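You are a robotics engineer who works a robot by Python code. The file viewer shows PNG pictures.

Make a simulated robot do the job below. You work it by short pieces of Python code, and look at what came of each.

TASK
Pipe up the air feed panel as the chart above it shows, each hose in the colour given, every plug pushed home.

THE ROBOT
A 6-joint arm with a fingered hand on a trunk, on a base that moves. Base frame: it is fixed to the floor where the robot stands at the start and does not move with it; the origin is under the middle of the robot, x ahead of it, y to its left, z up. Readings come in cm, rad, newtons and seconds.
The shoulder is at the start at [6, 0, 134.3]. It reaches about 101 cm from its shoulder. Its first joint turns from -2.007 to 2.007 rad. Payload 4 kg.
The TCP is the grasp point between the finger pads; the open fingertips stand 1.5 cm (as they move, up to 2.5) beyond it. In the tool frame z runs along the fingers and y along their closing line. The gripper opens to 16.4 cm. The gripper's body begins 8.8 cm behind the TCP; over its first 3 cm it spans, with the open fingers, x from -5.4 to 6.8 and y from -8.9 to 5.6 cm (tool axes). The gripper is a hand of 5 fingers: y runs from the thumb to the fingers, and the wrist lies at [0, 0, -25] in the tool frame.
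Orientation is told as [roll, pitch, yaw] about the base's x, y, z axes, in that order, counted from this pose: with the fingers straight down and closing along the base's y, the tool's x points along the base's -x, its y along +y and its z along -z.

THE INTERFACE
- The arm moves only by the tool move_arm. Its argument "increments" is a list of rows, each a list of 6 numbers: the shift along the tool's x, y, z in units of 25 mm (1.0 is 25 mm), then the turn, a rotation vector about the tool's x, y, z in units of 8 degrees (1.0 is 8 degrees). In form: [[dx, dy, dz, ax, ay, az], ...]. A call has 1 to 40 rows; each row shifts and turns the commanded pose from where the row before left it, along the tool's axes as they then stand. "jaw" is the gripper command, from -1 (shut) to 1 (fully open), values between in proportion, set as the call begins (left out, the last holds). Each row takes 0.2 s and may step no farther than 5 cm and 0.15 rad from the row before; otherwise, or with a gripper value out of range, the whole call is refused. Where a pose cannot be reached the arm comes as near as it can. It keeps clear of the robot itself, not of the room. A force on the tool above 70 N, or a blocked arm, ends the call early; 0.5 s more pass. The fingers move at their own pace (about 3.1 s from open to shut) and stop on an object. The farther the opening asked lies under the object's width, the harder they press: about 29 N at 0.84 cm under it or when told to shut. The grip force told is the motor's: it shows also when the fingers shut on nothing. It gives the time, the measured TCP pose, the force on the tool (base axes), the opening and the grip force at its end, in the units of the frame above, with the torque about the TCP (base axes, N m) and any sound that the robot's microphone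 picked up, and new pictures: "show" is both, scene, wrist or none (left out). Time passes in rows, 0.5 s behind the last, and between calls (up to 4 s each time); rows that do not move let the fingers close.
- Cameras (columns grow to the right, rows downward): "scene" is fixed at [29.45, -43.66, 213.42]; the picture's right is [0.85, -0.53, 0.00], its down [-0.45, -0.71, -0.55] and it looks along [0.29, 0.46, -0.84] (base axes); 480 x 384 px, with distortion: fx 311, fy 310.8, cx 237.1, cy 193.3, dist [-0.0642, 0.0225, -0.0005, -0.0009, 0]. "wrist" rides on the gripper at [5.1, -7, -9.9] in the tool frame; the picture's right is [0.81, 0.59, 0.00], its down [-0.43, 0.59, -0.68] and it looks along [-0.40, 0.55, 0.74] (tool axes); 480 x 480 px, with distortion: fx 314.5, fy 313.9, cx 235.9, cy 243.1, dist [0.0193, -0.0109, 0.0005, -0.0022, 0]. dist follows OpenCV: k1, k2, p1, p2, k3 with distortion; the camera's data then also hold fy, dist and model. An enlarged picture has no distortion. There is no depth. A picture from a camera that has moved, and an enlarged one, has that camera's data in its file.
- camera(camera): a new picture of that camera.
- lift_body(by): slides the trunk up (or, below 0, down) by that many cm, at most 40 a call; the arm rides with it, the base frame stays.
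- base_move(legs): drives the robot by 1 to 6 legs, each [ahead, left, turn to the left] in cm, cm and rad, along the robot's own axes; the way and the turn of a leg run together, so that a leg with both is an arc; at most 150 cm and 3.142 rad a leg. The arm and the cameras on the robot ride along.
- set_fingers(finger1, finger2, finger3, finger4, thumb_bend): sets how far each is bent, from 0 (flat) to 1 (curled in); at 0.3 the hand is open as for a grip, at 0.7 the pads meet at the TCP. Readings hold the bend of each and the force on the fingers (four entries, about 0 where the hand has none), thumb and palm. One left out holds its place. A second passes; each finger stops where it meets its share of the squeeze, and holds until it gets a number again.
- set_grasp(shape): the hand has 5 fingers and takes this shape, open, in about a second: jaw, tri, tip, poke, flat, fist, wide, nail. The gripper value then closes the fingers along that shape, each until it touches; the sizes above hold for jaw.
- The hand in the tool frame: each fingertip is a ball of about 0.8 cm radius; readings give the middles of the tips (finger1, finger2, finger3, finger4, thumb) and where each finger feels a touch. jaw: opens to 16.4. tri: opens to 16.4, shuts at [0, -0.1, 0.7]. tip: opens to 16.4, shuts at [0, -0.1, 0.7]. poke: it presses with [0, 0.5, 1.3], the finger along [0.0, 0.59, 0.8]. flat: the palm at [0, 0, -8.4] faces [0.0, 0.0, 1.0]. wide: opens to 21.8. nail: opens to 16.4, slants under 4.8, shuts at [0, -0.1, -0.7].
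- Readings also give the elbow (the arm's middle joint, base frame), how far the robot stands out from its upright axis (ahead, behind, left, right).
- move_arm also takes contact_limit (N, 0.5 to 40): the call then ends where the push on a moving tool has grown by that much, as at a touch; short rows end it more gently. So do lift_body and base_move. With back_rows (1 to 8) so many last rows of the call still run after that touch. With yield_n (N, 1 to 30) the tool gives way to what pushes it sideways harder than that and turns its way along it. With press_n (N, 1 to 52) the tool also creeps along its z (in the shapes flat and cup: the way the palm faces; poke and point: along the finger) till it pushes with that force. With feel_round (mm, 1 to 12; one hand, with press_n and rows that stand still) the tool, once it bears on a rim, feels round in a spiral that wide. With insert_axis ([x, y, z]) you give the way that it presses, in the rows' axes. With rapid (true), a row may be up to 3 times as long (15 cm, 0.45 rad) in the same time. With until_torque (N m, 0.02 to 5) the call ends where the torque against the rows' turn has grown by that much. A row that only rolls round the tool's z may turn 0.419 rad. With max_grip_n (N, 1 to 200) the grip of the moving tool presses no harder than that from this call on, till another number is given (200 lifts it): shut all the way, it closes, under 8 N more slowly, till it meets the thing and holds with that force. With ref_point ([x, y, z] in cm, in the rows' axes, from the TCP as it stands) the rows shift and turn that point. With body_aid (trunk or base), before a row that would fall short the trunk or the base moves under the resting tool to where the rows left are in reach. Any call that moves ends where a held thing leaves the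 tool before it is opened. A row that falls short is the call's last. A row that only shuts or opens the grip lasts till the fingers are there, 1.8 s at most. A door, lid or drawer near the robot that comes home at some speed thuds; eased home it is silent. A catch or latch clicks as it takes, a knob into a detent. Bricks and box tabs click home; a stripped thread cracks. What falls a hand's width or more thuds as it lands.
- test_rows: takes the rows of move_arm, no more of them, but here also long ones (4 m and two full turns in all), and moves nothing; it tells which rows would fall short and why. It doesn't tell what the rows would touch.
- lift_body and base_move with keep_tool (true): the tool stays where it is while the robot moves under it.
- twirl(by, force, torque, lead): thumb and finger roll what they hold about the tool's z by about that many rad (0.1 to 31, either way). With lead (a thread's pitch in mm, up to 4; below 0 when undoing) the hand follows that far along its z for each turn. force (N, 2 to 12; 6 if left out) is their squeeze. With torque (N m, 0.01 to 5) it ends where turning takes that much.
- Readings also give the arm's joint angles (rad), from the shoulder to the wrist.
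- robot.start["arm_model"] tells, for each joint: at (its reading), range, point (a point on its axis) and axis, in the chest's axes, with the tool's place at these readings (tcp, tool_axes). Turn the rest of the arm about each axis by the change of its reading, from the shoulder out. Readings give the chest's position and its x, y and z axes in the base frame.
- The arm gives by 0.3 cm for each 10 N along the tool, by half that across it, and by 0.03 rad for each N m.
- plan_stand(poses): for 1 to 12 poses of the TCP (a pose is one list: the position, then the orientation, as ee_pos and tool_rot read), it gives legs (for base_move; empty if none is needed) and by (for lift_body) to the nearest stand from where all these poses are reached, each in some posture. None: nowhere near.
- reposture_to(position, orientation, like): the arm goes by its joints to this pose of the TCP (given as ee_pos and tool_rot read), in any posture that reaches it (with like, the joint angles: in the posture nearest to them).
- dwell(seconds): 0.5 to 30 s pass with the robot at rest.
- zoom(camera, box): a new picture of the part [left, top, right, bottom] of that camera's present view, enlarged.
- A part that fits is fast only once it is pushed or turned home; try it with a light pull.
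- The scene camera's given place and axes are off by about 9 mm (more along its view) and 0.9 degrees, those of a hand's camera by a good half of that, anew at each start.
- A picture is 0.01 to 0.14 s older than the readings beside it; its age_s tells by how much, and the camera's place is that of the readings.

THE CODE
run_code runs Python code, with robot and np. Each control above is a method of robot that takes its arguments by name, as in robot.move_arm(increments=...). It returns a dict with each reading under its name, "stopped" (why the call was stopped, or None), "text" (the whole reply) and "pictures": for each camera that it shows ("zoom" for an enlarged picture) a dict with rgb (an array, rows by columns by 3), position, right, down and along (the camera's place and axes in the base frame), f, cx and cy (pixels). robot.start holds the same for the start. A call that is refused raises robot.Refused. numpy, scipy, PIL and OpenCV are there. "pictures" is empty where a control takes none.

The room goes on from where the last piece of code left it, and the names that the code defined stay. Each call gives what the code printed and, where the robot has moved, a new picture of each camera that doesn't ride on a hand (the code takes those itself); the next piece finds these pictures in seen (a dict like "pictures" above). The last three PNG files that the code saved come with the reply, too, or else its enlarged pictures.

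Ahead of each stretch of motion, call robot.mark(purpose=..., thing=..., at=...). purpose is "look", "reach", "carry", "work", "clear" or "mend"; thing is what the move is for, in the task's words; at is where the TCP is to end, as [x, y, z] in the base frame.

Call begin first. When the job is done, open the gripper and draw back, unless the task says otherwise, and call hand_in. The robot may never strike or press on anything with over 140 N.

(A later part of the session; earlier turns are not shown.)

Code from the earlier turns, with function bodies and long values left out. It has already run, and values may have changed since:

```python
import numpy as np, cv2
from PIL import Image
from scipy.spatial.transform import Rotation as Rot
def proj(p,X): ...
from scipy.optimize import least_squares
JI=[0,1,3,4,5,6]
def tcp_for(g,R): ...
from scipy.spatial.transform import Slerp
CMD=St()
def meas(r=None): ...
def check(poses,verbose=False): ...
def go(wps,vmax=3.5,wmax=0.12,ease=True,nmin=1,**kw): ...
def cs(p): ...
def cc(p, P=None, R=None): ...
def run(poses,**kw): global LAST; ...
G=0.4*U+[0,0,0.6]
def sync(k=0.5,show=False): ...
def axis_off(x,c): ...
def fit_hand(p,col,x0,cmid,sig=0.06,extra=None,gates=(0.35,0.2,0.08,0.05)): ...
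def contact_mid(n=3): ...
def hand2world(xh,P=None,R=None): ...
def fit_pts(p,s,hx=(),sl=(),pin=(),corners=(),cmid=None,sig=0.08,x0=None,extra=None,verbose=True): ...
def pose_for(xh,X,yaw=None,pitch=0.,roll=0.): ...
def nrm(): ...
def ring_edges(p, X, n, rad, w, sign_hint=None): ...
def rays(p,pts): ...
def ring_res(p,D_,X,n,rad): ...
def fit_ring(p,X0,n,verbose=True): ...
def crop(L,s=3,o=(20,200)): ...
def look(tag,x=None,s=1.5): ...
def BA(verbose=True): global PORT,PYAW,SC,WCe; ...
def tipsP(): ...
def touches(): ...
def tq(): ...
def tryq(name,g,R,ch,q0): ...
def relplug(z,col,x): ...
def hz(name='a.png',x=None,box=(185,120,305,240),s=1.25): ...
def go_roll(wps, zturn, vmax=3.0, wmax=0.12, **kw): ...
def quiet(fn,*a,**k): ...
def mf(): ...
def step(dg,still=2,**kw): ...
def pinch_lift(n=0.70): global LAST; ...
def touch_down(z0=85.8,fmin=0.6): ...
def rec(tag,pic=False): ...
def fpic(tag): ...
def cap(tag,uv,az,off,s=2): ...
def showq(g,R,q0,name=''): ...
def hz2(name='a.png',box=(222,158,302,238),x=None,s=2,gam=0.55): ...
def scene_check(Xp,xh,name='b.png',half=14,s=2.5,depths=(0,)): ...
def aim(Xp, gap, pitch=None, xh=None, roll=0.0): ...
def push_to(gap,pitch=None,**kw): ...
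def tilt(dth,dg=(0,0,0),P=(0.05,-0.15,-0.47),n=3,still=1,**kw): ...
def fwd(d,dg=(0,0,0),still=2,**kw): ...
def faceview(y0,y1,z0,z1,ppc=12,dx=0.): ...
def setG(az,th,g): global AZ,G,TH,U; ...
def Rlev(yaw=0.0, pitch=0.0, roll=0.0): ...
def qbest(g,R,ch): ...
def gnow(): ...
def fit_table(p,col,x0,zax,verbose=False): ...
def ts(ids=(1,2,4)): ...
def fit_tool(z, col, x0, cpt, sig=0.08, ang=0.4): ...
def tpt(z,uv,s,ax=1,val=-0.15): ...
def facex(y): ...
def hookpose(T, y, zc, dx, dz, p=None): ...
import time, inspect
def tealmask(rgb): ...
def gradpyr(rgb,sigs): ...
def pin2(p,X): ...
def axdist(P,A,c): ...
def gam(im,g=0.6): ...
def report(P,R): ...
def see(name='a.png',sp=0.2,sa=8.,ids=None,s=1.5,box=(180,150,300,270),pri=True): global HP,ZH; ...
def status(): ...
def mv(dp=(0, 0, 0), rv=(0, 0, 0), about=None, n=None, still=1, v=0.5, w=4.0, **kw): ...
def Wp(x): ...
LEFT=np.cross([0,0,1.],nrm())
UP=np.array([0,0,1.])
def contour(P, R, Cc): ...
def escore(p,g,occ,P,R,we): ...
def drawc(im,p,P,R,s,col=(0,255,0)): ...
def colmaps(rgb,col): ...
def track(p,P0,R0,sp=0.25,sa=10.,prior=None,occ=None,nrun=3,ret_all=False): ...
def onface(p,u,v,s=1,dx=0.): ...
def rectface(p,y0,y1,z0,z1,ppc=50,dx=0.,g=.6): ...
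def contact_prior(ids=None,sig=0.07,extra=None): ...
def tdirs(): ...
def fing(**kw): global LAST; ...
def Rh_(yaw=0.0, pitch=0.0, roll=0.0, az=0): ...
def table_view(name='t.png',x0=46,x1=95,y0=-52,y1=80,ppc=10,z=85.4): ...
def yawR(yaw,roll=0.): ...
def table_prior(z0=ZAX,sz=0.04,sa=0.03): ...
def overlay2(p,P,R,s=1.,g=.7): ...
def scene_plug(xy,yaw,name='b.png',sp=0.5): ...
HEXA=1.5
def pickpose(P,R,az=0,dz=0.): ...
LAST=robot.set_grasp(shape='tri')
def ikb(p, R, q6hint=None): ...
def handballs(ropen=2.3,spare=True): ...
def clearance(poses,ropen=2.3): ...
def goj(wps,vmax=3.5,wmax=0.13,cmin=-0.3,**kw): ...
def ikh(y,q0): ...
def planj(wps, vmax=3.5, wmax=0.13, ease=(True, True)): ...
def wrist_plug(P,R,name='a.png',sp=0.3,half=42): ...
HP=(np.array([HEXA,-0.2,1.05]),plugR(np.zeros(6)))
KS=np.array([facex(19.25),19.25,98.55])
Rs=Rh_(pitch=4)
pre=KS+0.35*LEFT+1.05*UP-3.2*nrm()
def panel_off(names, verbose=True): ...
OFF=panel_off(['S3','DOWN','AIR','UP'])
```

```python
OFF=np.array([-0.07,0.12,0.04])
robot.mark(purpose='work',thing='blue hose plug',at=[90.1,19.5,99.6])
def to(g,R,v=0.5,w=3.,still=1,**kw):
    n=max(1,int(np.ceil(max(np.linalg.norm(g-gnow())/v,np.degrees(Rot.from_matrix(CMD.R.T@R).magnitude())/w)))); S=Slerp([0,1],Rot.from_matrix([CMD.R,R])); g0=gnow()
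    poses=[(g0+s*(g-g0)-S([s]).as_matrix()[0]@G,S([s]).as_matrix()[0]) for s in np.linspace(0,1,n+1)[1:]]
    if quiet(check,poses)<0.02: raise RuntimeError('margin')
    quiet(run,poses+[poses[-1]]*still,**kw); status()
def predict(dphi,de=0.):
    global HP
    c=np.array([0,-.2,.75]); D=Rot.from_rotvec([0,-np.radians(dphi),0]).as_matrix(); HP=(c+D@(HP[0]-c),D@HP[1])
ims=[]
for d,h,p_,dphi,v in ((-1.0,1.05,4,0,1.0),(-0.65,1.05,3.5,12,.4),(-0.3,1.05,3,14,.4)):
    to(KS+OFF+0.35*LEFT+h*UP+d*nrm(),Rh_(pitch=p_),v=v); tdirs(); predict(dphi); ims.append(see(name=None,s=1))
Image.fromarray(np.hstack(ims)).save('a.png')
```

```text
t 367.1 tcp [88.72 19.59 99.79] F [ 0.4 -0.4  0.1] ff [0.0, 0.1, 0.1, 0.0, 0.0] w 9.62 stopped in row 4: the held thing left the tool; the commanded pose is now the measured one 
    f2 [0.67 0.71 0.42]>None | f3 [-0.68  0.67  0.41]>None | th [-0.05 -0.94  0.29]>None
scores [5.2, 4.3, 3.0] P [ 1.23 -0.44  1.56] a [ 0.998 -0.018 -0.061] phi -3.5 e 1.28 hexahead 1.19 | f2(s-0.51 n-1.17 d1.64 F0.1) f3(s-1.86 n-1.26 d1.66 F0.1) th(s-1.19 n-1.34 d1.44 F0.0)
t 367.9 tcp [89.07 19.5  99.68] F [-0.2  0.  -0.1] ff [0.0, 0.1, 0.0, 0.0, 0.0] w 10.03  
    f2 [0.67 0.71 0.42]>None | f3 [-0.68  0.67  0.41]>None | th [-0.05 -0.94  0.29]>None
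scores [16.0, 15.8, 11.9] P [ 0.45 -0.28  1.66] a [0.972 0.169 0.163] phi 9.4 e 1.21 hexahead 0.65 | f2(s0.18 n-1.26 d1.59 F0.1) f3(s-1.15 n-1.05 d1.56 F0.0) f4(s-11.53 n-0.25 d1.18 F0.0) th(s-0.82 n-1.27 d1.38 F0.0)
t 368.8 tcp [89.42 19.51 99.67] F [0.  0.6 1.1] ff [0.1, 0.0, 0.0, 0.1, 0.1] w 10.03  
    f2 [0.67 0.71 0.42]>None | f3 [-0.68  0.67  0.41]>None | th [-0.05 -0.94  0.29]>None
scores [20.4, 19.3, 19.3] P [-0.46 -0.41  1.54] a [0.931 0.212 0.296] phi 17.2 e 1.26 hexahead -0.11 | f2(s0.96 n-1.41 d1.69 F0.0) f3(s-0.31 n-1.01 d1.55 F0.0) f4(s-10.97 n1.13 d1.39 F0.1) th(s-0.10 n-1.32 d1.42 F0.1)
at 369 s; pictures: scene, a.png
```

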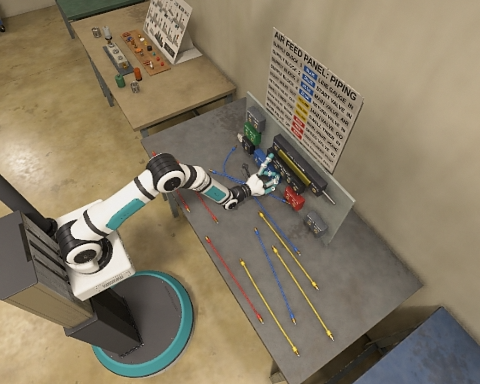

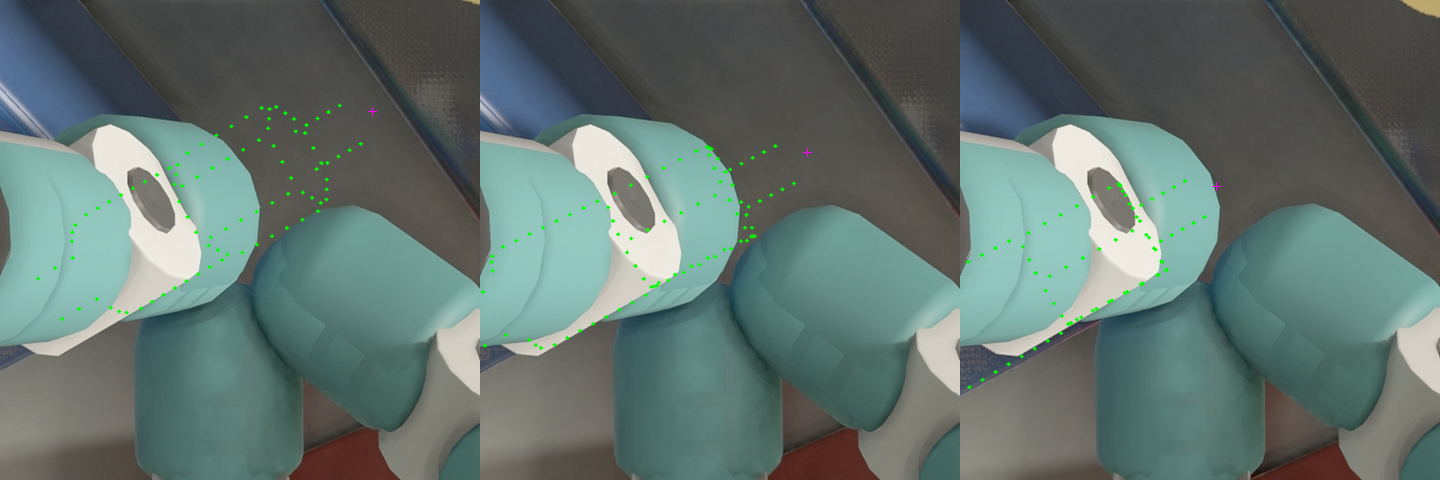

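```python
print(LAST['text'])
zs=cs(robot.zoom(camera='scene',box=[205,135,305,215])['pictures']['zoom']); Image.fromarray(gam(cv2.resize(zs['rgb'],None,fx=2.5,fy=2.5,interpolation=cv2.INTER_CUBIC),.8)).save('a.png')
w=robot.camera(camera='wrist')['pictures']['wrist']; Image.fromarray(gam(cv2.resize(w['rgb'],None,fx=2,fy=2,interpolation=cv2.INTER_CUBIC),.7)).save('w.png'); print(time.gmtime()[3:5])
```

```text
clock: 368.8
ee_pos: [89.25, 19.43, 99.62]
tool_rot: [-0.005, 1.522, -3.14]
wrist_force: [0.0, 0.6, 1.1]
torque: [-0.01, -0.01, -0.01]
grip_width: 10.03
gripper_force: 0.1
shape: fingers
bend: [0.03, 0.7, 0.7, 0.11, 0.67]
finger forces: [0.1, 0.0, 0.0, 0.1, 0.1, 0.1]
fingertips: [[11.14, -3.58, -1.15], [0.67, 0.71, 0.42], [-0.68, 0.67, 0.41], [-10.86, -3.52, -0.58], [-0.05, -0.94, 0.29]]
joint angles: [-0.021, 1.086, 0.0, 1.567, 0.016, -1.035, 1.566]
elbow: [41.97, 18.81, 134.93]
joints allow a turn about the tool's z of: [1.396, -4.538]
trunk travel left (down, up): [-74.6, 24.4]
robot x, y, heading: [2.71, 18.02, -0.0]
stands out: [88.2, 34.8, 31.0, 31.3]
chest position: [3.0, 18.08, 121.85]
chest axes: [[1.0, 0.0006, -0.002], [-0.0006, 1.0, -0.0009], [0.002, 0.0009, 1.0]]
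(11, 26)
at 369 s; pictures: a.png, w.png
```

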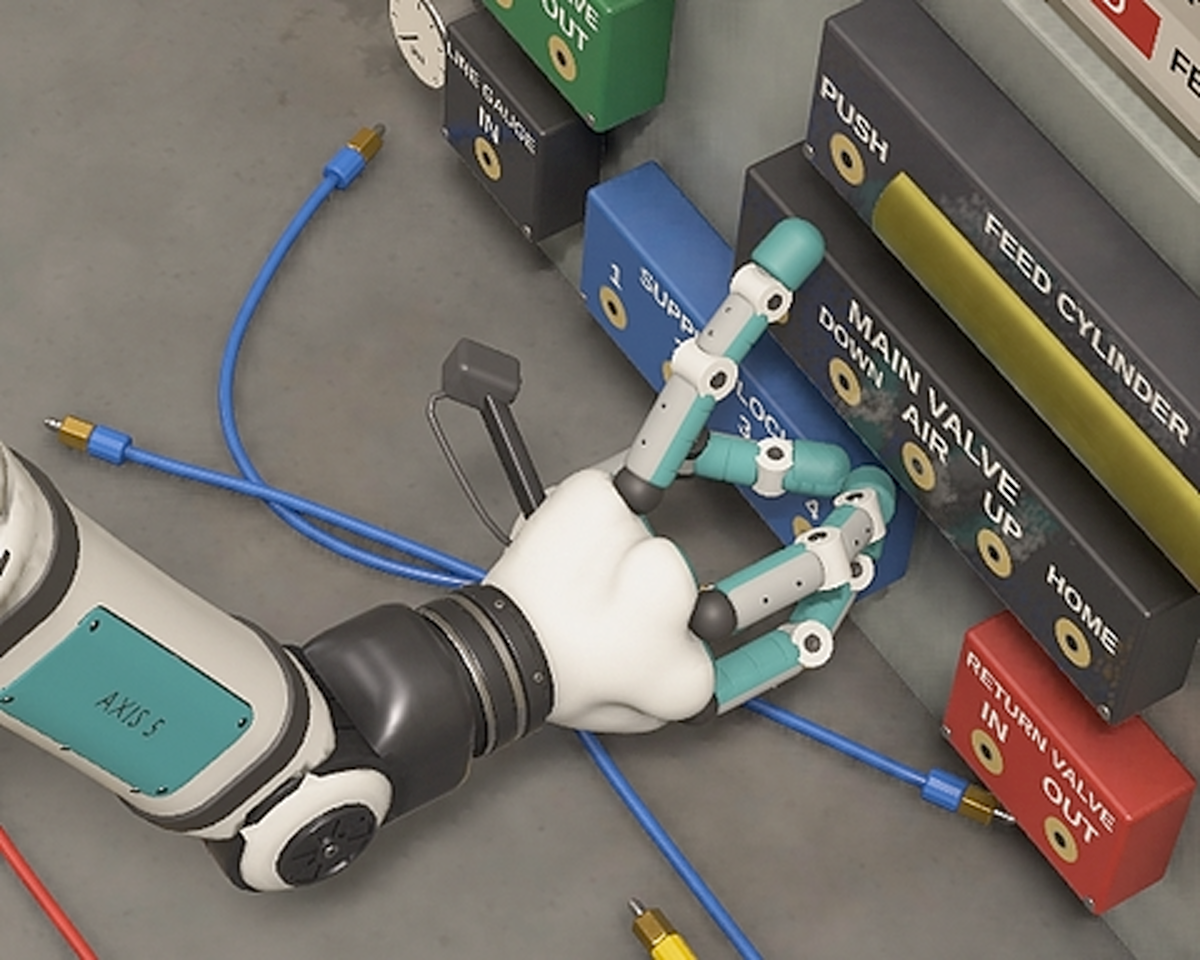

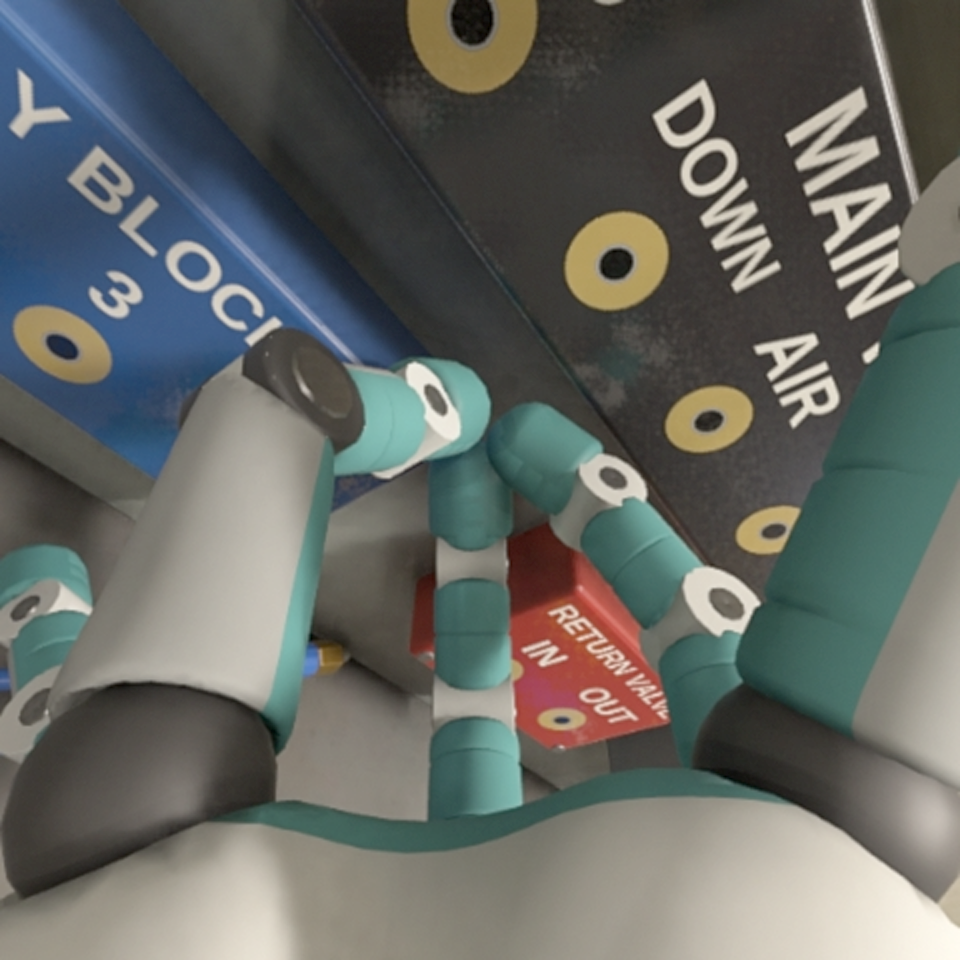

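```python
CMD.p,CMD.R=meas(); CMD.R=Rh_(pitch=3)
TP=scene_plug((70.6,47.4),122)
ZT=85.88
def pickpose(P,R,az=0,dz=0.,dyaw=0.):
    a=R[:,0].copy(); a[2]=0; a/=np.linalg.norm(a); x=yawR(dyaw)@(a if az==0 else -a); zt=np.array([0,0,-1.]); return np.r_[(P-HEXA*a)[:2],ZT+dz],np.array([x,np.cross(zt,x),zt]).T
for dy in (0,8,-8):
    g,R=pickpose(*TP,180,3.,dy); print(dy,np.degrees(ikb(tcp_for(g,R),R)[0][JI]).round(0))
for R in (Rh_(pitch=5,az=180),): print(np.degrees(ikb(tcp_for((90,37.3,99.6),R),R)[0][JI]).round(0))
for roll in (-35,-45,-70): R=Rh_(roll=roll,az=180); print(roll,np.degrees(ikb(tcp_for((89,35.4,93.5),R),R)[0][JI]).round(0),R[:,1].round(2))
```

```text
scene plug [70.14 46.91 85.75] yaw 127.5 score 54.4
0 [-24.  62.  64.  -0.  54. 167.]
8 [-24.  62.  64.  -0.  54. 159.]
-8 [-24.  62.  64.  -0.  54. 175.]
[ -19.   64.   83.   23.  -54. -102.]
-35 [ -18.   75.   78.   19.  -64. -134.] [-0.01  0.82 -0.57]
-45 [ -18.   75.   78.   19.  -64. -144.] [-0.01  0.71 -0.71]
-70 [ -18.   75.   78.   19.  -64. -169.] [-0.    0.34 -0.94]
at 369 s; pictures: b.png
```

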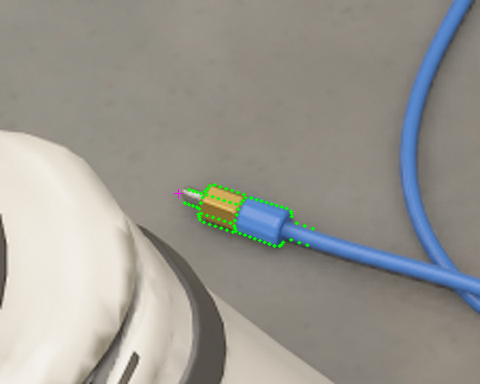

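```python
ROWZ=(93.54,104.02,114.50)
BLK={}
for nm,a,b,r in (('SPEED','SPEED_IN','SPEED_OUT',2),('CYL','PUSH','PULL',2),('START','START_IN','START_OUT',1),('MAIN','GO','HOME',1),('SUPPLY','S1','S4',0),('RETURN','RET_IN','RET_OUT',0),('DWELL','DW_IN','DW_OUT',0)):
    BLK[nm]=(0.,PORT[b][1]-2.35,PORT[a][1]+2.35,ROWZ[r]-1.82,ROWZ[r]+5.02)
BLK['GAUGE']=(0.,41.4,48.6,91.72,98.56); BLK['DIAL']=(-0.3,48.5,54.2,92.5,98.5); BLK['BARREL']=(-1.6,0.3,20.8,112.9,116.1); BLK['PLATE']=(2.95,-17,50.8,85,125); BLK['TABLE']=(-43,-80,100,80,85.05)
SEATED={}
def pcoord(X): X=np.atleast_2d(X); return np.c_[X[:,0]-(90.4-0.012*(X[:,1]-20)),X[:,1],X[:,2]]
def hand_pts(tips=None):
    tips=np.array(LAST['fingertips'] if tips is None else tips,float); L=[];N=[]
    for i,(az,nm) in enumerate(zip((-18,54,126,198,270),('f1','f2','f3','f4','th'))):
        e=np.array([np.cos(np.radians(az)),np.sin(np.radians(az)),0]); t=tips[i]; r=t@e; base=4.3*e+[0,0,-8.6]
        if r>8: mid=[t+(base-t)*.25+.5*(12-r)/3*e,t+(base-t)*.52+.9*(12-r)/3*e]
        else: mid=[t+1.95*e+[0,0,-1.3],(4.7+.35*r)*e+[0,0,-3.3]]
        ch=[t]+mid+[base]; rad=[.82,.95,1.1,1.15]
        for k in range(3):
            for s in np.linspace(0,1,5)[:-1]: L.append(np.r_[ch[k]+s*(ch[k+1]-ch[k]),rad[k]+s*(rad[k+1]-rad[k])]); N.append(nm+str(k))
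    L+=[[0,0,-11.5,5.6],[0,0,-18,4.5],[0,0,-25,5.5],[5.7,-7.8,-11,2.3]]; N+=['palm','neck','wrist','cam']; return np.array(L),N
def hand_clear(p,R,tips=None,show=1.0,skip=()):
    B,N=hand_pts(tips); X=pcoord(p+B[:,:3]@R.T); out={}
    for nm,(x0,y0,y1,z0,z1) in BLK.items():
        q=np.maximum(np.array([x0,y0,z0])-X,X-np.array([6,y1,z1])); d=np.linalg.norm(np.maximum(q,0),axis=1)+np.minimum(q.max(1),0)-B[:,3]
        for i in np.where(d<show)[0]: k=N[i][:2]+'-'+nm; out[k]=min(out.get(k,9),d[i])
    for nm in SEATED:
        if nm in skip: continue
        c=pcoord(PORT[nm])[0]; rr=np.hypot(X[:,1]-c[1],X[:,2]-c[2]); d=np.minimum(np.hypot(np.maximum(rr-.68,0),np.maximum(-3-X[:,0],0)),np.hypot(np.maximum(rr-.3,0),np.maximum(-5-X[:,0],0)))-B[:,3]
        for i in np.where(d<show)[0]: k=N[i][:2]+'-plug '+nm; out[k]=min(out.get(k,9),d[i])
    return {k:round(float(v),2) for k,v in sorted(out.items(),key=lambda kv:kv[1])}
HOLD=[[9.1,-3.0,0.4],[.8,1.1,.6],[-.8,1.1,.6],[-9.2,-3.0,0.4],[0,-1.45,.6]]
def corner(blk,side): b=BLK[blk]; y=b[1] if side=='R' else b[2]; return np.array([facex(y),y,b[4]])
def station_pose(K,h,d,pitch,roll,az=0,m=0.3):
    R=Rh_(pitch=pitch,roll=roll if az==0 else -roll,az=az); sg=1 if az==0 else -1
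    return K-R@np.array([-sg*h,m,-d]),R
K=corner('RETURN','R')
for h,d,p_,r_ in ((.8,-.7,6,18),(.9,0,6,18),(.9,.4,6,18),(.9,.4,8,22),(.7,.5,8,22)):
    g,R=station_pose(K,h,d,p_,r_); print(h,d,p_,r_,g.round(2),hand_clear(tcp_for(g,R),R,HOLD),np.degrees(ikb(tcp_for(g,R),R)[0][JI]).round(0))
K=corner('SUPPLY','L')
for h,d,p_,r_ in ((.9,.4,5,0),(.9,.4,7,15)):
    g,R=station_pose(K,h,d,p_,r_,180); print(h,d,p_,r_,g.round(2),hand_clear(tcp_for(g,R),R,HOLD))
```

```text
0.8 -0.7 6 18 [90.    2.9  99.48] {'f3-RETURN': 0.4, 'th-RETURN': 0.61, 'f4-RETURN': 0.83} [ 16.  63.  86. -20. -54. 118.]
0.9 0 6 18 [90.7   2.88 99.5 ] {'f4-RETURN': 0.12, 'f3-RETURN': 0.16, 'th-RETURN': 0.51, 'th-MAIN': 0.98} [ 15.  64.  84. -20. -53. 119.]
0.9 0.4 6 18 [91.1   2.88 99.46] {'f4-RETURN': -0.27, 'f3-RETURN': 0.16, 'th-RETURN': 0.47, 'th-MAIN': 0.82, 'f1-PLATE': 0.86} [ 15.  64.  83. -20. -52. 119.]
0.9 0.4 8 22 [91.13  2.81 99.44] {'f4-RETURN': -0.09, 'f3-RETURN': 0.14, 'f1-PLATE': 0.5, 'th-RETURN': 0.53, 'th-MAIN': 0.57} [ 15.  63.  83. -21. -50. 123.]
0.7 0.5 8 22 [91.21  2.89 99.24] {'f4-RETURN': -0.16, 'f3-RETURN': 0.06, 'th-RETURN': 0.33, 'f1-PLATE': 0.43, 'th-MAIN': 0.72, 'f2-RETURN': 0.93} [ 15.  63.  83. -21. -50. 123.]
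0.9 0.4 5 0 [90.67 37.46 99.42] {'f3-START': 0.04, 'th-SUPPLY': 0.04, 'f2-SUPPLY': 0.19, 'f2-GAUGE': 0.53, 'f1-SUPPLY': 0.63}
0.9 0.4 7 15 [90.7  37.7  99.45] {'f4-START': -0.44, 'f1-SUPPLY': -0.09, 'f2-SUPPLY': 0.18, 'th-SUPPLY': 0.39, 'f3-START': 0.65, 'f4-PLATE': 0.66, 'f2-GAUGE': 0.88}
at 369 s; pictures: none, as the robot has not moved
```

```python
def pick_approach(TP,az,via=(),dyaw=0.,jaw=-0.64,name='a.png'):
    g,R=pickpose(*TP,az,2.6,dyaw); goj(list(via)+[(g+[0,0,4],1.0-1e-9),(g,R)],jaw=jaw,max_grip_n=200); return wrist_plug(*TP,name=name)
def pick_close(TP,az,dyaw=0.,F=4):
    global HP
    g,R=pickpose(*TP,az,0.,dyaw); quiet(go,[(g+[0,0,0.45],R)],vmax=1.3,ease=False)
    mv([0,0,-0.9],n=6,still=0,contact_limit=1.5); print('touch at',gnow()[2].round(2),end=' '); tdirs()
    if not LAST['stopped']: raise RuntimeError('no table')
    CMD.R=R; CMD.p[:2]=tcp_for(g,R)[:2]
    HP=(np.array([HEXA*(1 if az==0 else -1),-0.2,0.9]),yawR(0 if az==0 else 180))
g,R=pickpose(*TP,0,0.)
robot.mark(purpose='mend',thing='blue hose plug',at=tcp_for(g,R).round(1).tolist())
quiet(go,[(gnow()-6*nrm()+[0,0,1],CMD.R)],vmax=2.5,ease=False); LAST=robot.set_grasp(shape='tri')
TP=pick_approach(TP,0,via=[(np.array([74.,32,102]),0.55)])
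pick_close(TP,0); print(LAST['text'])
```

```text
rows 27 margin 16 end q [-24.  63.  63.  -0.  54. -13.] table 3.6 2.5 face 5.9 12.4
t 377.7 g [71.423 45.706 88.43 ] dp [ 0.367 -0.01  -0.05 ] dr [-0.18 -0.14 -0.04] F [-0.8, -0.2, 0.0]
wrist plug [69.85 46.97 85.74] d [-0.29  0.06 -0.01] yaw 125.9 score 42.4 meas-cmd [ 0.37 -0.01 -0.05]
t 379.8 tcp [70.89 45.87 86.54] F [-0.6  0.8  1.6] ff [0.0, 0.8, 0.1, 0.0, 0.1] w 3.08 stopped in row 4: the force on the tool changed by as much as was asked; the commanded pose now lies on the row's line, as far along as the tool got 
touch at 85.92     f2 [1.43 1.82 0.65]>[-0.21 -0.08  0.9 ] | f3 [-1.3   1.85  0.76]>None | th [ 0.07 -2.31  0.66]>None
clock: 379.8
ee_pos: [71.04, 45.89, 86.54]
tool_rot: [0.0, -0.004, -0.942]
wrist_force: [-0.6, 0.8, 1.6]
torque: [0.04, 0.0, -0.01]
grip_width: 3.08
gripper_force: 0.0
shape: tri
bend: [0.0, 0.63, 0.63, 0.0, 0.62]
finger forces: [0.0, 0.8, 0.1, 0.0, 0.1, 0.0]
fingertips: [[11.31, -3.71, -1.01], [1.43, 1.82, 0.65], [-1.3, 1.85, 0.76], [-11.23, -3.67, -1.06], [0.07, -2.31, 0.66]]
touch: [-, [1.22, 1.74, 1.55], -, -, -]
joint angles: [-0.421, 1.127, 0.0, 1.1, -0.003, 0.911, -0.206]
elbow: [39.37, 31.77, 133.27]
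joints allow a turn about the tool's z of: [3.142, -2.793]
trunk travel left (down, up): [-74.6, 24.4]
robot x, y, heading: [2.71, 18.02, -0.0]
stands out: [74.9, 34.8, 36.1, 31.2]
chest position: [2.97, 18.08, 121.76]
chest axes: [[1.0, 0.0006, -0.0021], [-0.0006, 1.0, -0.002], [0.0021, 0.002, 1.0]]
stopped in row 4: the force on the tool changed by as much as was asked; the commanded pose now lies on the row's line, as far along as the tool got
at 380 s; pictures: scene, a.png
```

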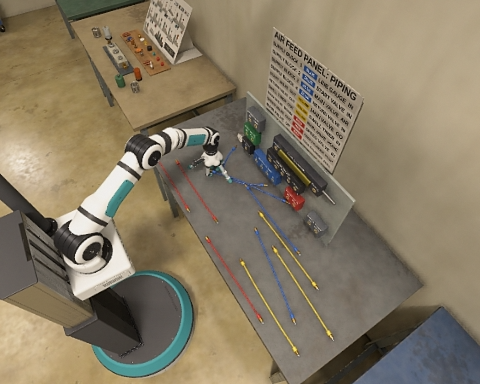

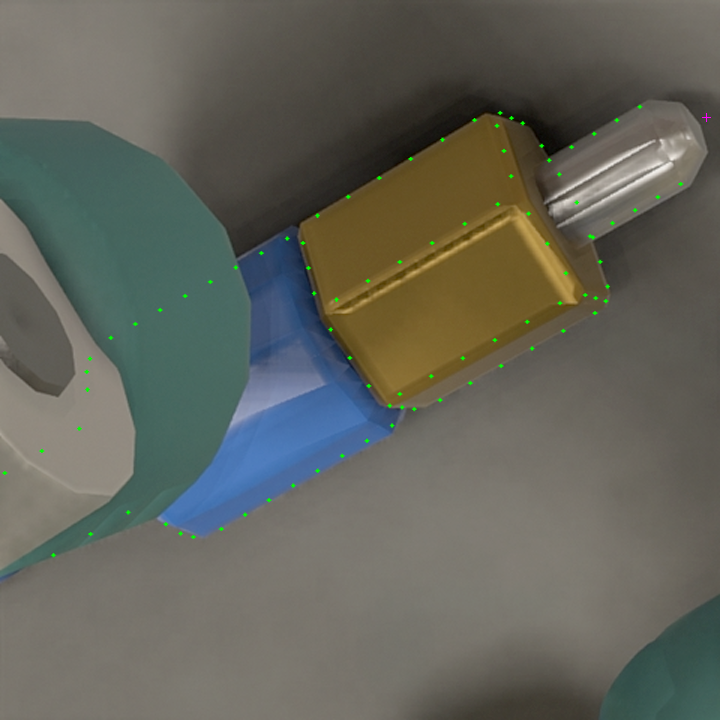

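```python
def contact_prior(ids=None,sig=0.07,extra=None):
    Tt=np.array(LAST['fingertips']); F=LAST['finger forces']; ids=[i for i in range(5) if F[i]>0.3] if ids is None else ids; tt=LAST.get('touch') or [None]*5
    def f(P,R):
        e=0; A=R[:,:,0]
        for i in (1,2,4):
            d,s=axdist(P,A,Tt[i]); d0=1.36-0.006*F[i]
            e=e+(np.minimum(d-(d0-.08),0)/sig)**2*((s<0)&(s>-2.97))
            if i in ids:
                e=e+np.log1p(((d-d0)/sig)**2)
                if tt[i] is not None:
                    u=np.array(tt[i])-Tt[i]; L=np.linalg.norm(u)
                    if 0.5<L<0.9:
                        v=(P+s[:,None]*A-Tt[i])/d[:,None]; e=e+1.0*np.log1p((np.linalg.norm(v-u/L,axis=1)/0.17)**2)
        return e
    return f
def held(): return LAST['finger forces'][4]>0.5 and 'left the tool' not in str(LAST['stopped'])
mv([0,0,-0.07],n=1,still=2,jaw=-0.86,max_grip_n=4.5); tdirs()
robot.mark(purpose='carry',thing='blue hose plug',at=[87.5,2.7,99.6])
quiet(run,[(CMD.p+[0,0,z_],CMD.R.copy()) for z_ in (0.3,0.7,1.3,2.1,2.1)]); status(); tdirs(); print(LAST['fingertips'],LAST['gripper_force']); see(); sync(0.7,True)
```

```text
t 381.7 tcp [70.89 45.87 86.47] F [ 0.2  0.  -0.2] ff [0.1, 1.9, 1.7, 0.0, 3.0] w 1.49  
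    f2 [0.81 1.05 0.54]>[-0.13 -0.6   0.15] | f3 [-0.81  1.14  0.62]>[ 0.09 -0.66  0.16] | th [-0.02 -1.5   0.6 ]>[0.05 0.56 0.09]
t 383.2 tcp [70.89 45.87 88.57] F [ 0.2  0.1 -0.5] ff [0.0, 2.1, 1.7, 0.0, 3.7] w 1.52  
    f2 [0.79 1.01 0.6 ]>[-0.04 -0.61  0.1 ] | f3 [-0.81  1.14  0.62]>[ 0.08 -0.73  0.04] | th [-0.02 -1.5   0.6 ]>[-0.06  0.58  0.15]
[[9.58, -3.15, 0.16], [0.79, 1.01, 0.6], [-0.81, 1.14, 0.62], [-10.03, -3.32, -0.01], [-0.02, -1.5, 0.6]] 4.9
scores [31.5, 31.5, 31.5] P [ 1.59 -0.31  0.94] a [ 1.    -0.01  -0.005] phi -0.3 e 0.34 hexahead 1.60 | f1(s8.02 n-0.74 d2.86 F0.0) f2(s-0.81 n-0.34 d1.35 F2.1) f3(s-2.41 n-0.33 d1.46 F1.7) th(s-1.59 n-0.34 d1.26 F3.7)
est-cmd [ 0.227 -0.028  0.2  ] [ 0.218 -0.118  0.1  ] [ 0.199 -0.194  0.39 ]
at 383 s; pictures: scene, a.png
```

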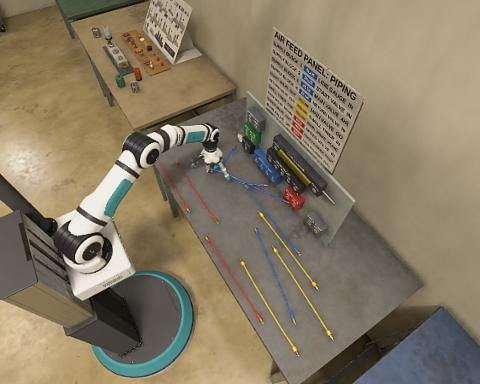

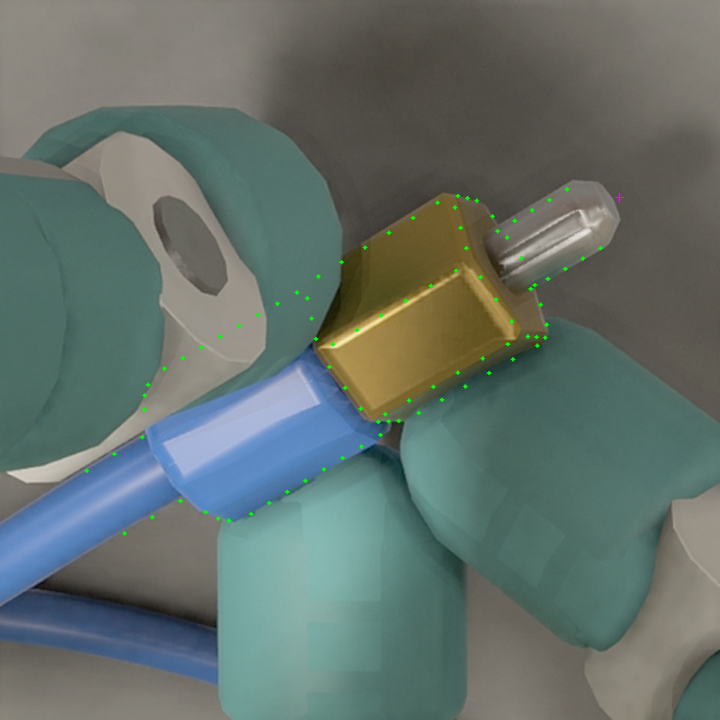

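```python
K=corner('RETURN','R'); pre,Rs=station_pose(K,0.85,-3.0,6,17)
goj([(np.array([70,45,98]),0.3),(np.array([67,36,118]),0.9),(np.array([66,29,127.3]),Rh_(yaw=10,pitch=5))],vmax=3.2); status()
if held():
    goj([(np.array([73,20,117]),0.4),(np.array([82,6,102.5]),0.9),(pre,Rs)],vmax=3.0); status(); tdirs(); print(LAST['fingertips']); see()
    w=robot.camera(camera='wrist')['pictures']['wrist']; Image.fromarray(gam(cv2.resize(w['rgb'],None,fx=2,fy=2,interpolation=cv2.INTER_CUBIC),.7)).save('w.png'); table_view()
```

```text
rows 23 margin 7 end q [-11.  -2. 140.   0. -43.  90.] table 2.6 30.3 face 12.7 22.9
t 388.3 g [ 65.91   28.771 127.296] dp [-0.09  -0.229 -0.004] dr [ 0.03  0.04 -0.  ] F [0.0, 0.1, -0.3]
  > touch: [-, [0.78, 0.4, 0.82], [-0.82, 0.46, 0.63], -, [0.0, -0.91, 0.71]]
t 388.3 tcp [ 65.43  28.69 127.35] F [ 0.   0.1 -0.3] ff [0.0, 1.8, 2.2, 0.0, 3.9] w 1.49  
rows 17 margin 7 end q [ 16.  60.  91. -20. -56. 117.] table 5.4 4.3 face 4.5 1.6
t 393.2 g [87.701  3.058 99.792] dp [-0.016  0.188  0.024] dr [-0.07  0.14 -0.09] F [0.3, -0.4, 0.0]
  > touch: [-, [0.79, 0.42, 0.68], [-0.69, 0.41, 0.65], -, [0.02, -0.9, 0.79]]
t 393.2 tcp [87.1   2.67 99.78] F [ 0.3 -0.4  0. ] ff [0.0, 2.0, 1.9, 0.0, 3.6] w 1.6  
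    f2 [0.84 0.99 0.51]>[-0.05 -0.57  0.17] | f3 [-0.84  0.98  0.44]>[ 0.15 -0.57  0.21] | th [-0.02 -1.5   0.6 ]>[0.04 0.6  0.19]
[[9.52, -3.18, 0.18], [0.84, 0.99, 0.51], [-0.84, 0.98, 0.44], [-10.04, -3.19, -0.02], [-0.02, -1.5, 0.6]]
scores [35.9, 35.8, 35.7] P [ 1.57 -0.33  1.08] a [ 1.    -0.015  0.027] phi 1.6 e 0.50 hexahead 1.60 | f1(s7.96 n-1.12 d2.95 F0.0) f2(s-0.77 n-0.55 d1.43 F2.0) f3(s-2.45 n-0.58 d1.40 F1.9) th(s-1.59 n-0.44 d1.27 F3.6)
at 393 s; pictures: scene, a.png, w.png, t.png
```

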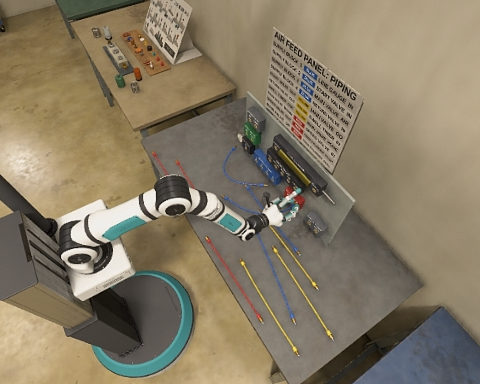

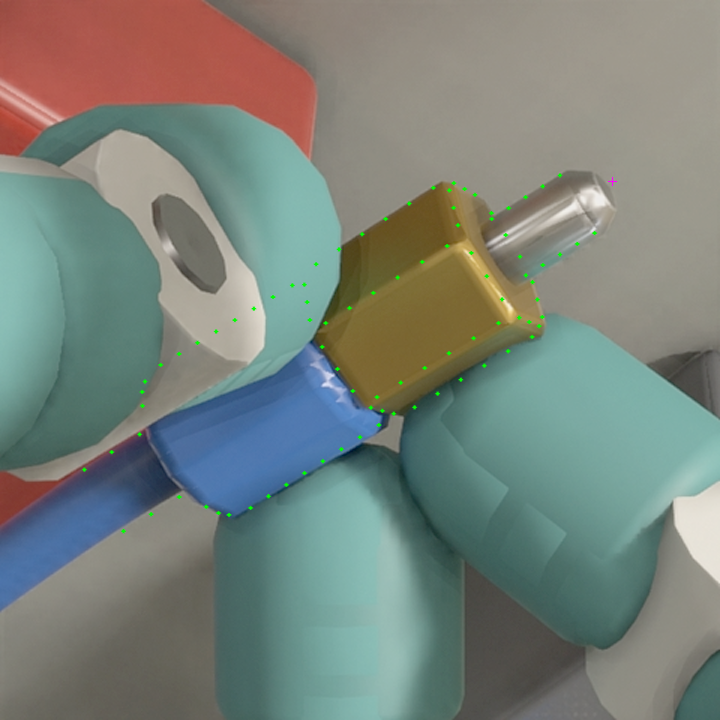

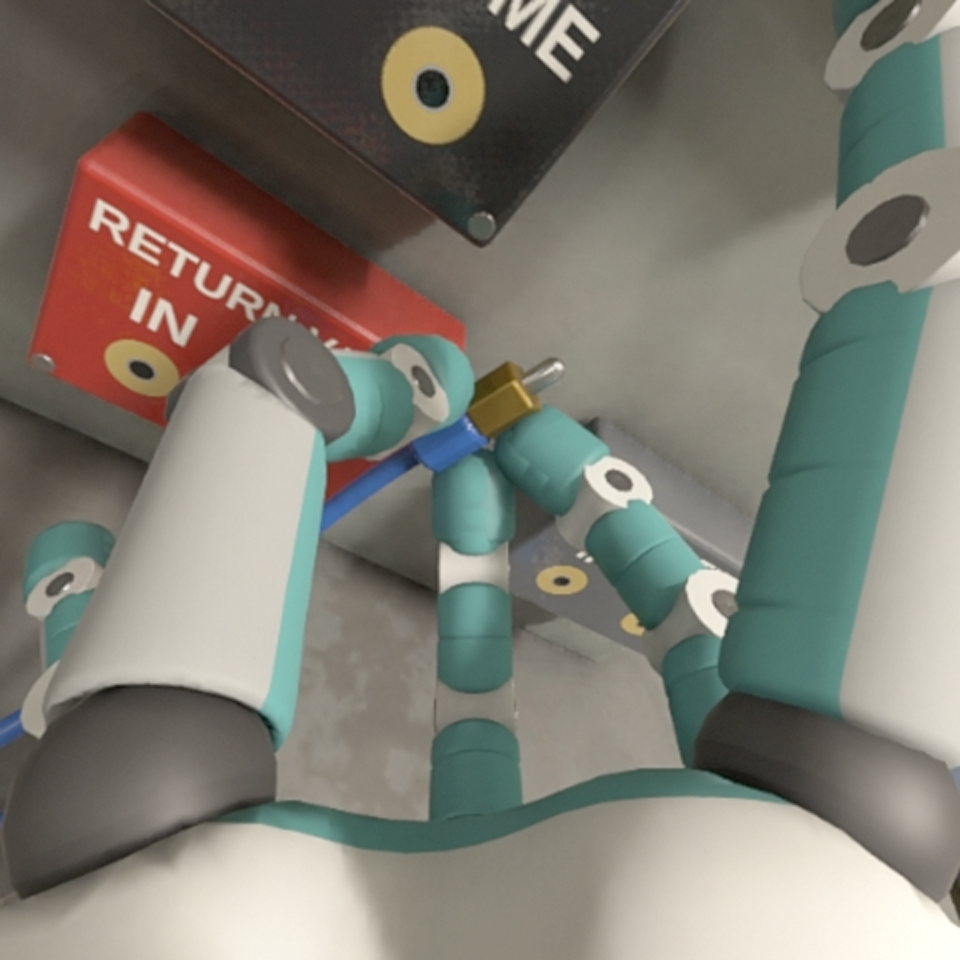

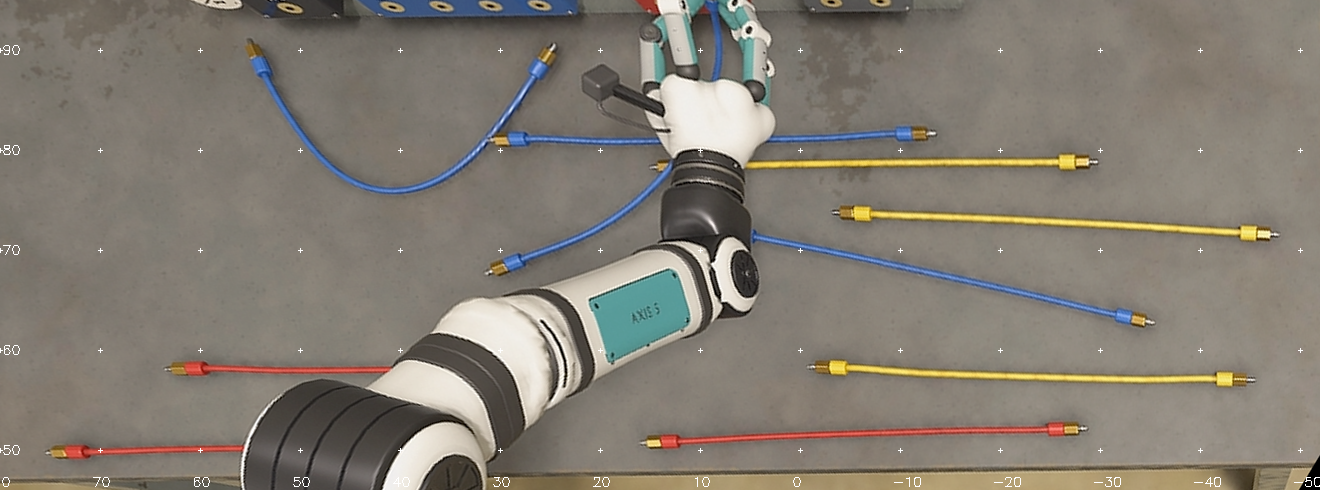

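```python
def panel_off(names,verbose=True):
    pc=cc(robot.camera(camera='wrist')['pictures']['wrist']); o=np.array(pc['position']); A=[];b=[];raw=[]
    for nm in names:
        uv=proj(pc,PORT[nm])[0]; h=int(max(40,1.6*pc['f']/((PORT[nm]-o)@pc['along']))); uv=np.clip(uv,h,480-h).astype(int)
        z_=cc(robot.zoom(camera='wrist',box=[int(uv[0]-h),int(uv[1]-h),int(uv[0]+h),int(uv[1]+h)])['pictures']['zoom']); X_,_=fit_ring(z_,PORT[nm],nrm(),False)
        D=np.linalg.norm(X_-o); u=(X_-o)/D; Wm=(np.eye(3)-np.outer(u,u))/np.hypot(0.03,0.002*D)+np.outer(u,u)/(0.012*D); A.append(Wm); b.append(Wm@(X_-PORT[nm])); raw.append(X_-PORT[nm])
    A=np.vstack(A);b=np.concatenate(b); s=least_squares(lambda x:A@x-b,np.zeros(3),loss='soft_l1')
    if verbose: print(' | '.join('%s %s'%(n,r.round(2)) for n,r in zip(names,raw)),'=> off',s.x.round(2),'res',np.abs(s.fun).max().round(1))
    return s.x
OFF=panel_off(['HOME','RET_IN','DW_IN'])
zz_=cc(robot.zoom(camera='wrist',box=[0,20,300,320])['pictures']['zoom']); zz_['position']=zz_['position']-OFF
Image.fromarray(rectface(zz_,0,14,91,105,60)).save('a.png'); print(K)
```

```text
HOME [-0.01 -0.03  0.09] | RET_IN [-0.02 -0.04  0.1 ] | DW_IN [-0.08  0.04  0.17] => off [-0.01 -0.03  0.09] res 0.3
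[90.606  2.867 98.56 ]
at 393 s; pictures: a.png
```

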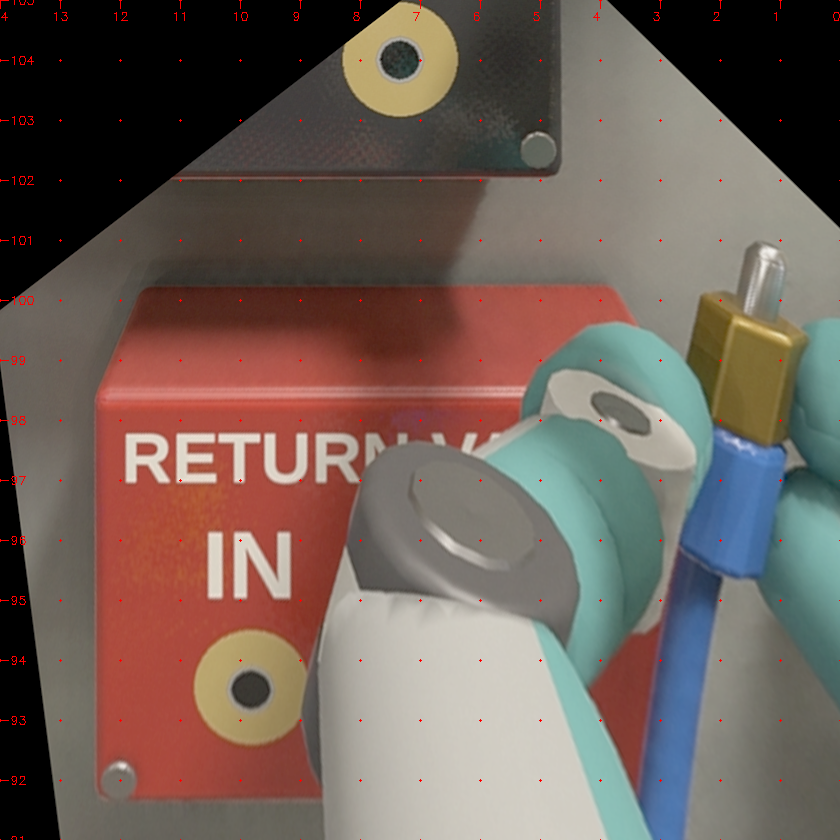

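```python
for nm,(y1,y0),r in (('SPEED',(45.3,35.6),2),('CYL',(25.4,-4.5),2),('START',(47.35,37.6),1),('MAIN',(28.3,4.68),1),('SUPPLY',(37.8,19.2),0),('RETURN',(12.42,2.62),0),('DWELL',(-3.1,-12.9),0)):
    BLK[nm]=(0.,y0,y1,ROWZ[r]-1.9,ROWZ[r]+5.0)
K=corner('RETURN','R')+OFF
robot.mark(purpose='work',thing='blue hose plug',at=[90.2,2.5,99.4])
g,R=station_pose(K,0.7,-0.75,6,17,m=0.2); g1,_=station_pose(K,0.72,-1.3,6,17,m=0.2)
quiet(run,[(tcp_for(x,R),R) for x in (0.45*gnow()+0.55*g1,g1,0.4*g1+0.6*g,g)]); status(); tdirs(); im=see()
```

```text
t 394.5 tcp [89.31  2.37 99.44] F [-2.8  0.2  1.2] ff [0.0, 2.0, 2.8, 0.0, 5.3] w 1.52  
    f2 [0.84 0.95 0.66]>[-0.06 -0.51 -0.06] | f3 [-0.71  0.99  0.54]>[ 0.04 -0.6   0.14] | th [-0.02 -1.5   0.6 ]>[0.06 0.61 0.1 ]
scores [35.2, 35.2, 35.1] P [ 1.58 -0.31  1.09] a [0.996 0.005 0.089] phi 5.1 e 0.35 hexahead 1.60 | f2(s-0.77 n-0.37 d1.32 F2.0) f3(s-2.32 n-0.35 d1.36 F2.8) f4(s-11.69 n-0.08 d2.82 F0.0) th(s-1.64 n-0.35 d1.23 F5.3)
at 394 s; pictures: scene, a.png
```

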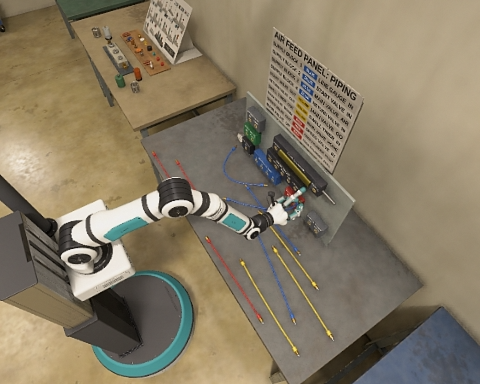

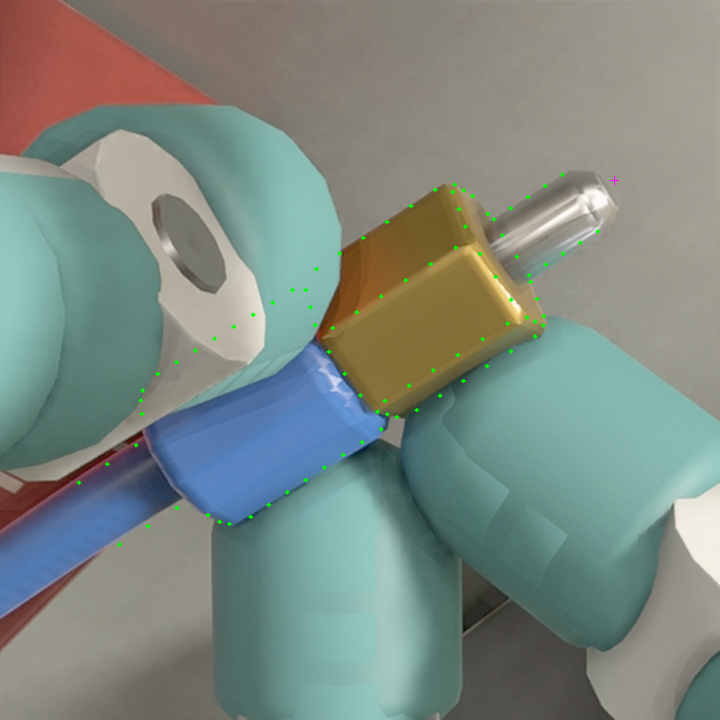

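```python
ims=[]
for h,d,dphi in ((0.78,-0.4,12),(0.9,-0.1,12)):
    to(*station_pose(K,h,d,6,17,m=0.2),v=0.25,still=0); tdirs()
    if not held(): break
    predict(dphi); ims.append(see(name=None,s=1.5))
Image.fromarray(np.hstack(ims)).save('a.png')
```

```text
t 395.1 tcp [89.66  2.35 99.48] F [-0.6 -0.8 -0.3] ff [0.0, 1.0, 1.2, 0.0, 2.0] w 1.52  
    f2 [0.83 0.9  0.51]>[-0.1  -0.53 -0.01] | f3 [-0.75  0.9   0.57]>[ 0.01 -0.46 -0.08] | th [-0.02 -1.45  0.53]>[-0.01  0.51  0.03]
scores [29.1, 29.1, 29.1] P [ 1.55 -0.35  1.09] a [ 0.964 -0.008  0.267] phi 15.5 e 0.13 hexahead 1.63 | f2(s-0.86 n-0.37 d1.29 F1.0) f3(s-2.37 n0.11 d1.23 F1.2) th(s-1.65 n-0.12 d1.12 F2.0)
t 396.0 tcp [89.97  2.32 99.56] F [-0.7  0.1 -0.6] ff [0.0, 0.9, 1.4, 0.0, 2.0] w 1.53  
    f2 [0.83 0.9  0.51]>[-0.11 -0.41  0.14] | f3 [-0.77  0.85  0.52]>[ 0.18 -0.46 -0.18] | th [-0.02 -1.45  0.53]>[-0.01  0.52 -0.18]
scores [24.7, 23.7, 23.6] P [ 1.34 -0.26  1.38] a [0.869 0.034 0.493] phi 29.6 e 0.08 hexahead 1.58 | f2(s-0.83 n-0.50 d1.29 F0.9) f3(s-2.22 n0.30 d1.23 F1.4) th(s-1.64 n-0.06 d1.13 F2.0)
at 396 s; pictures: scene, a.png
```

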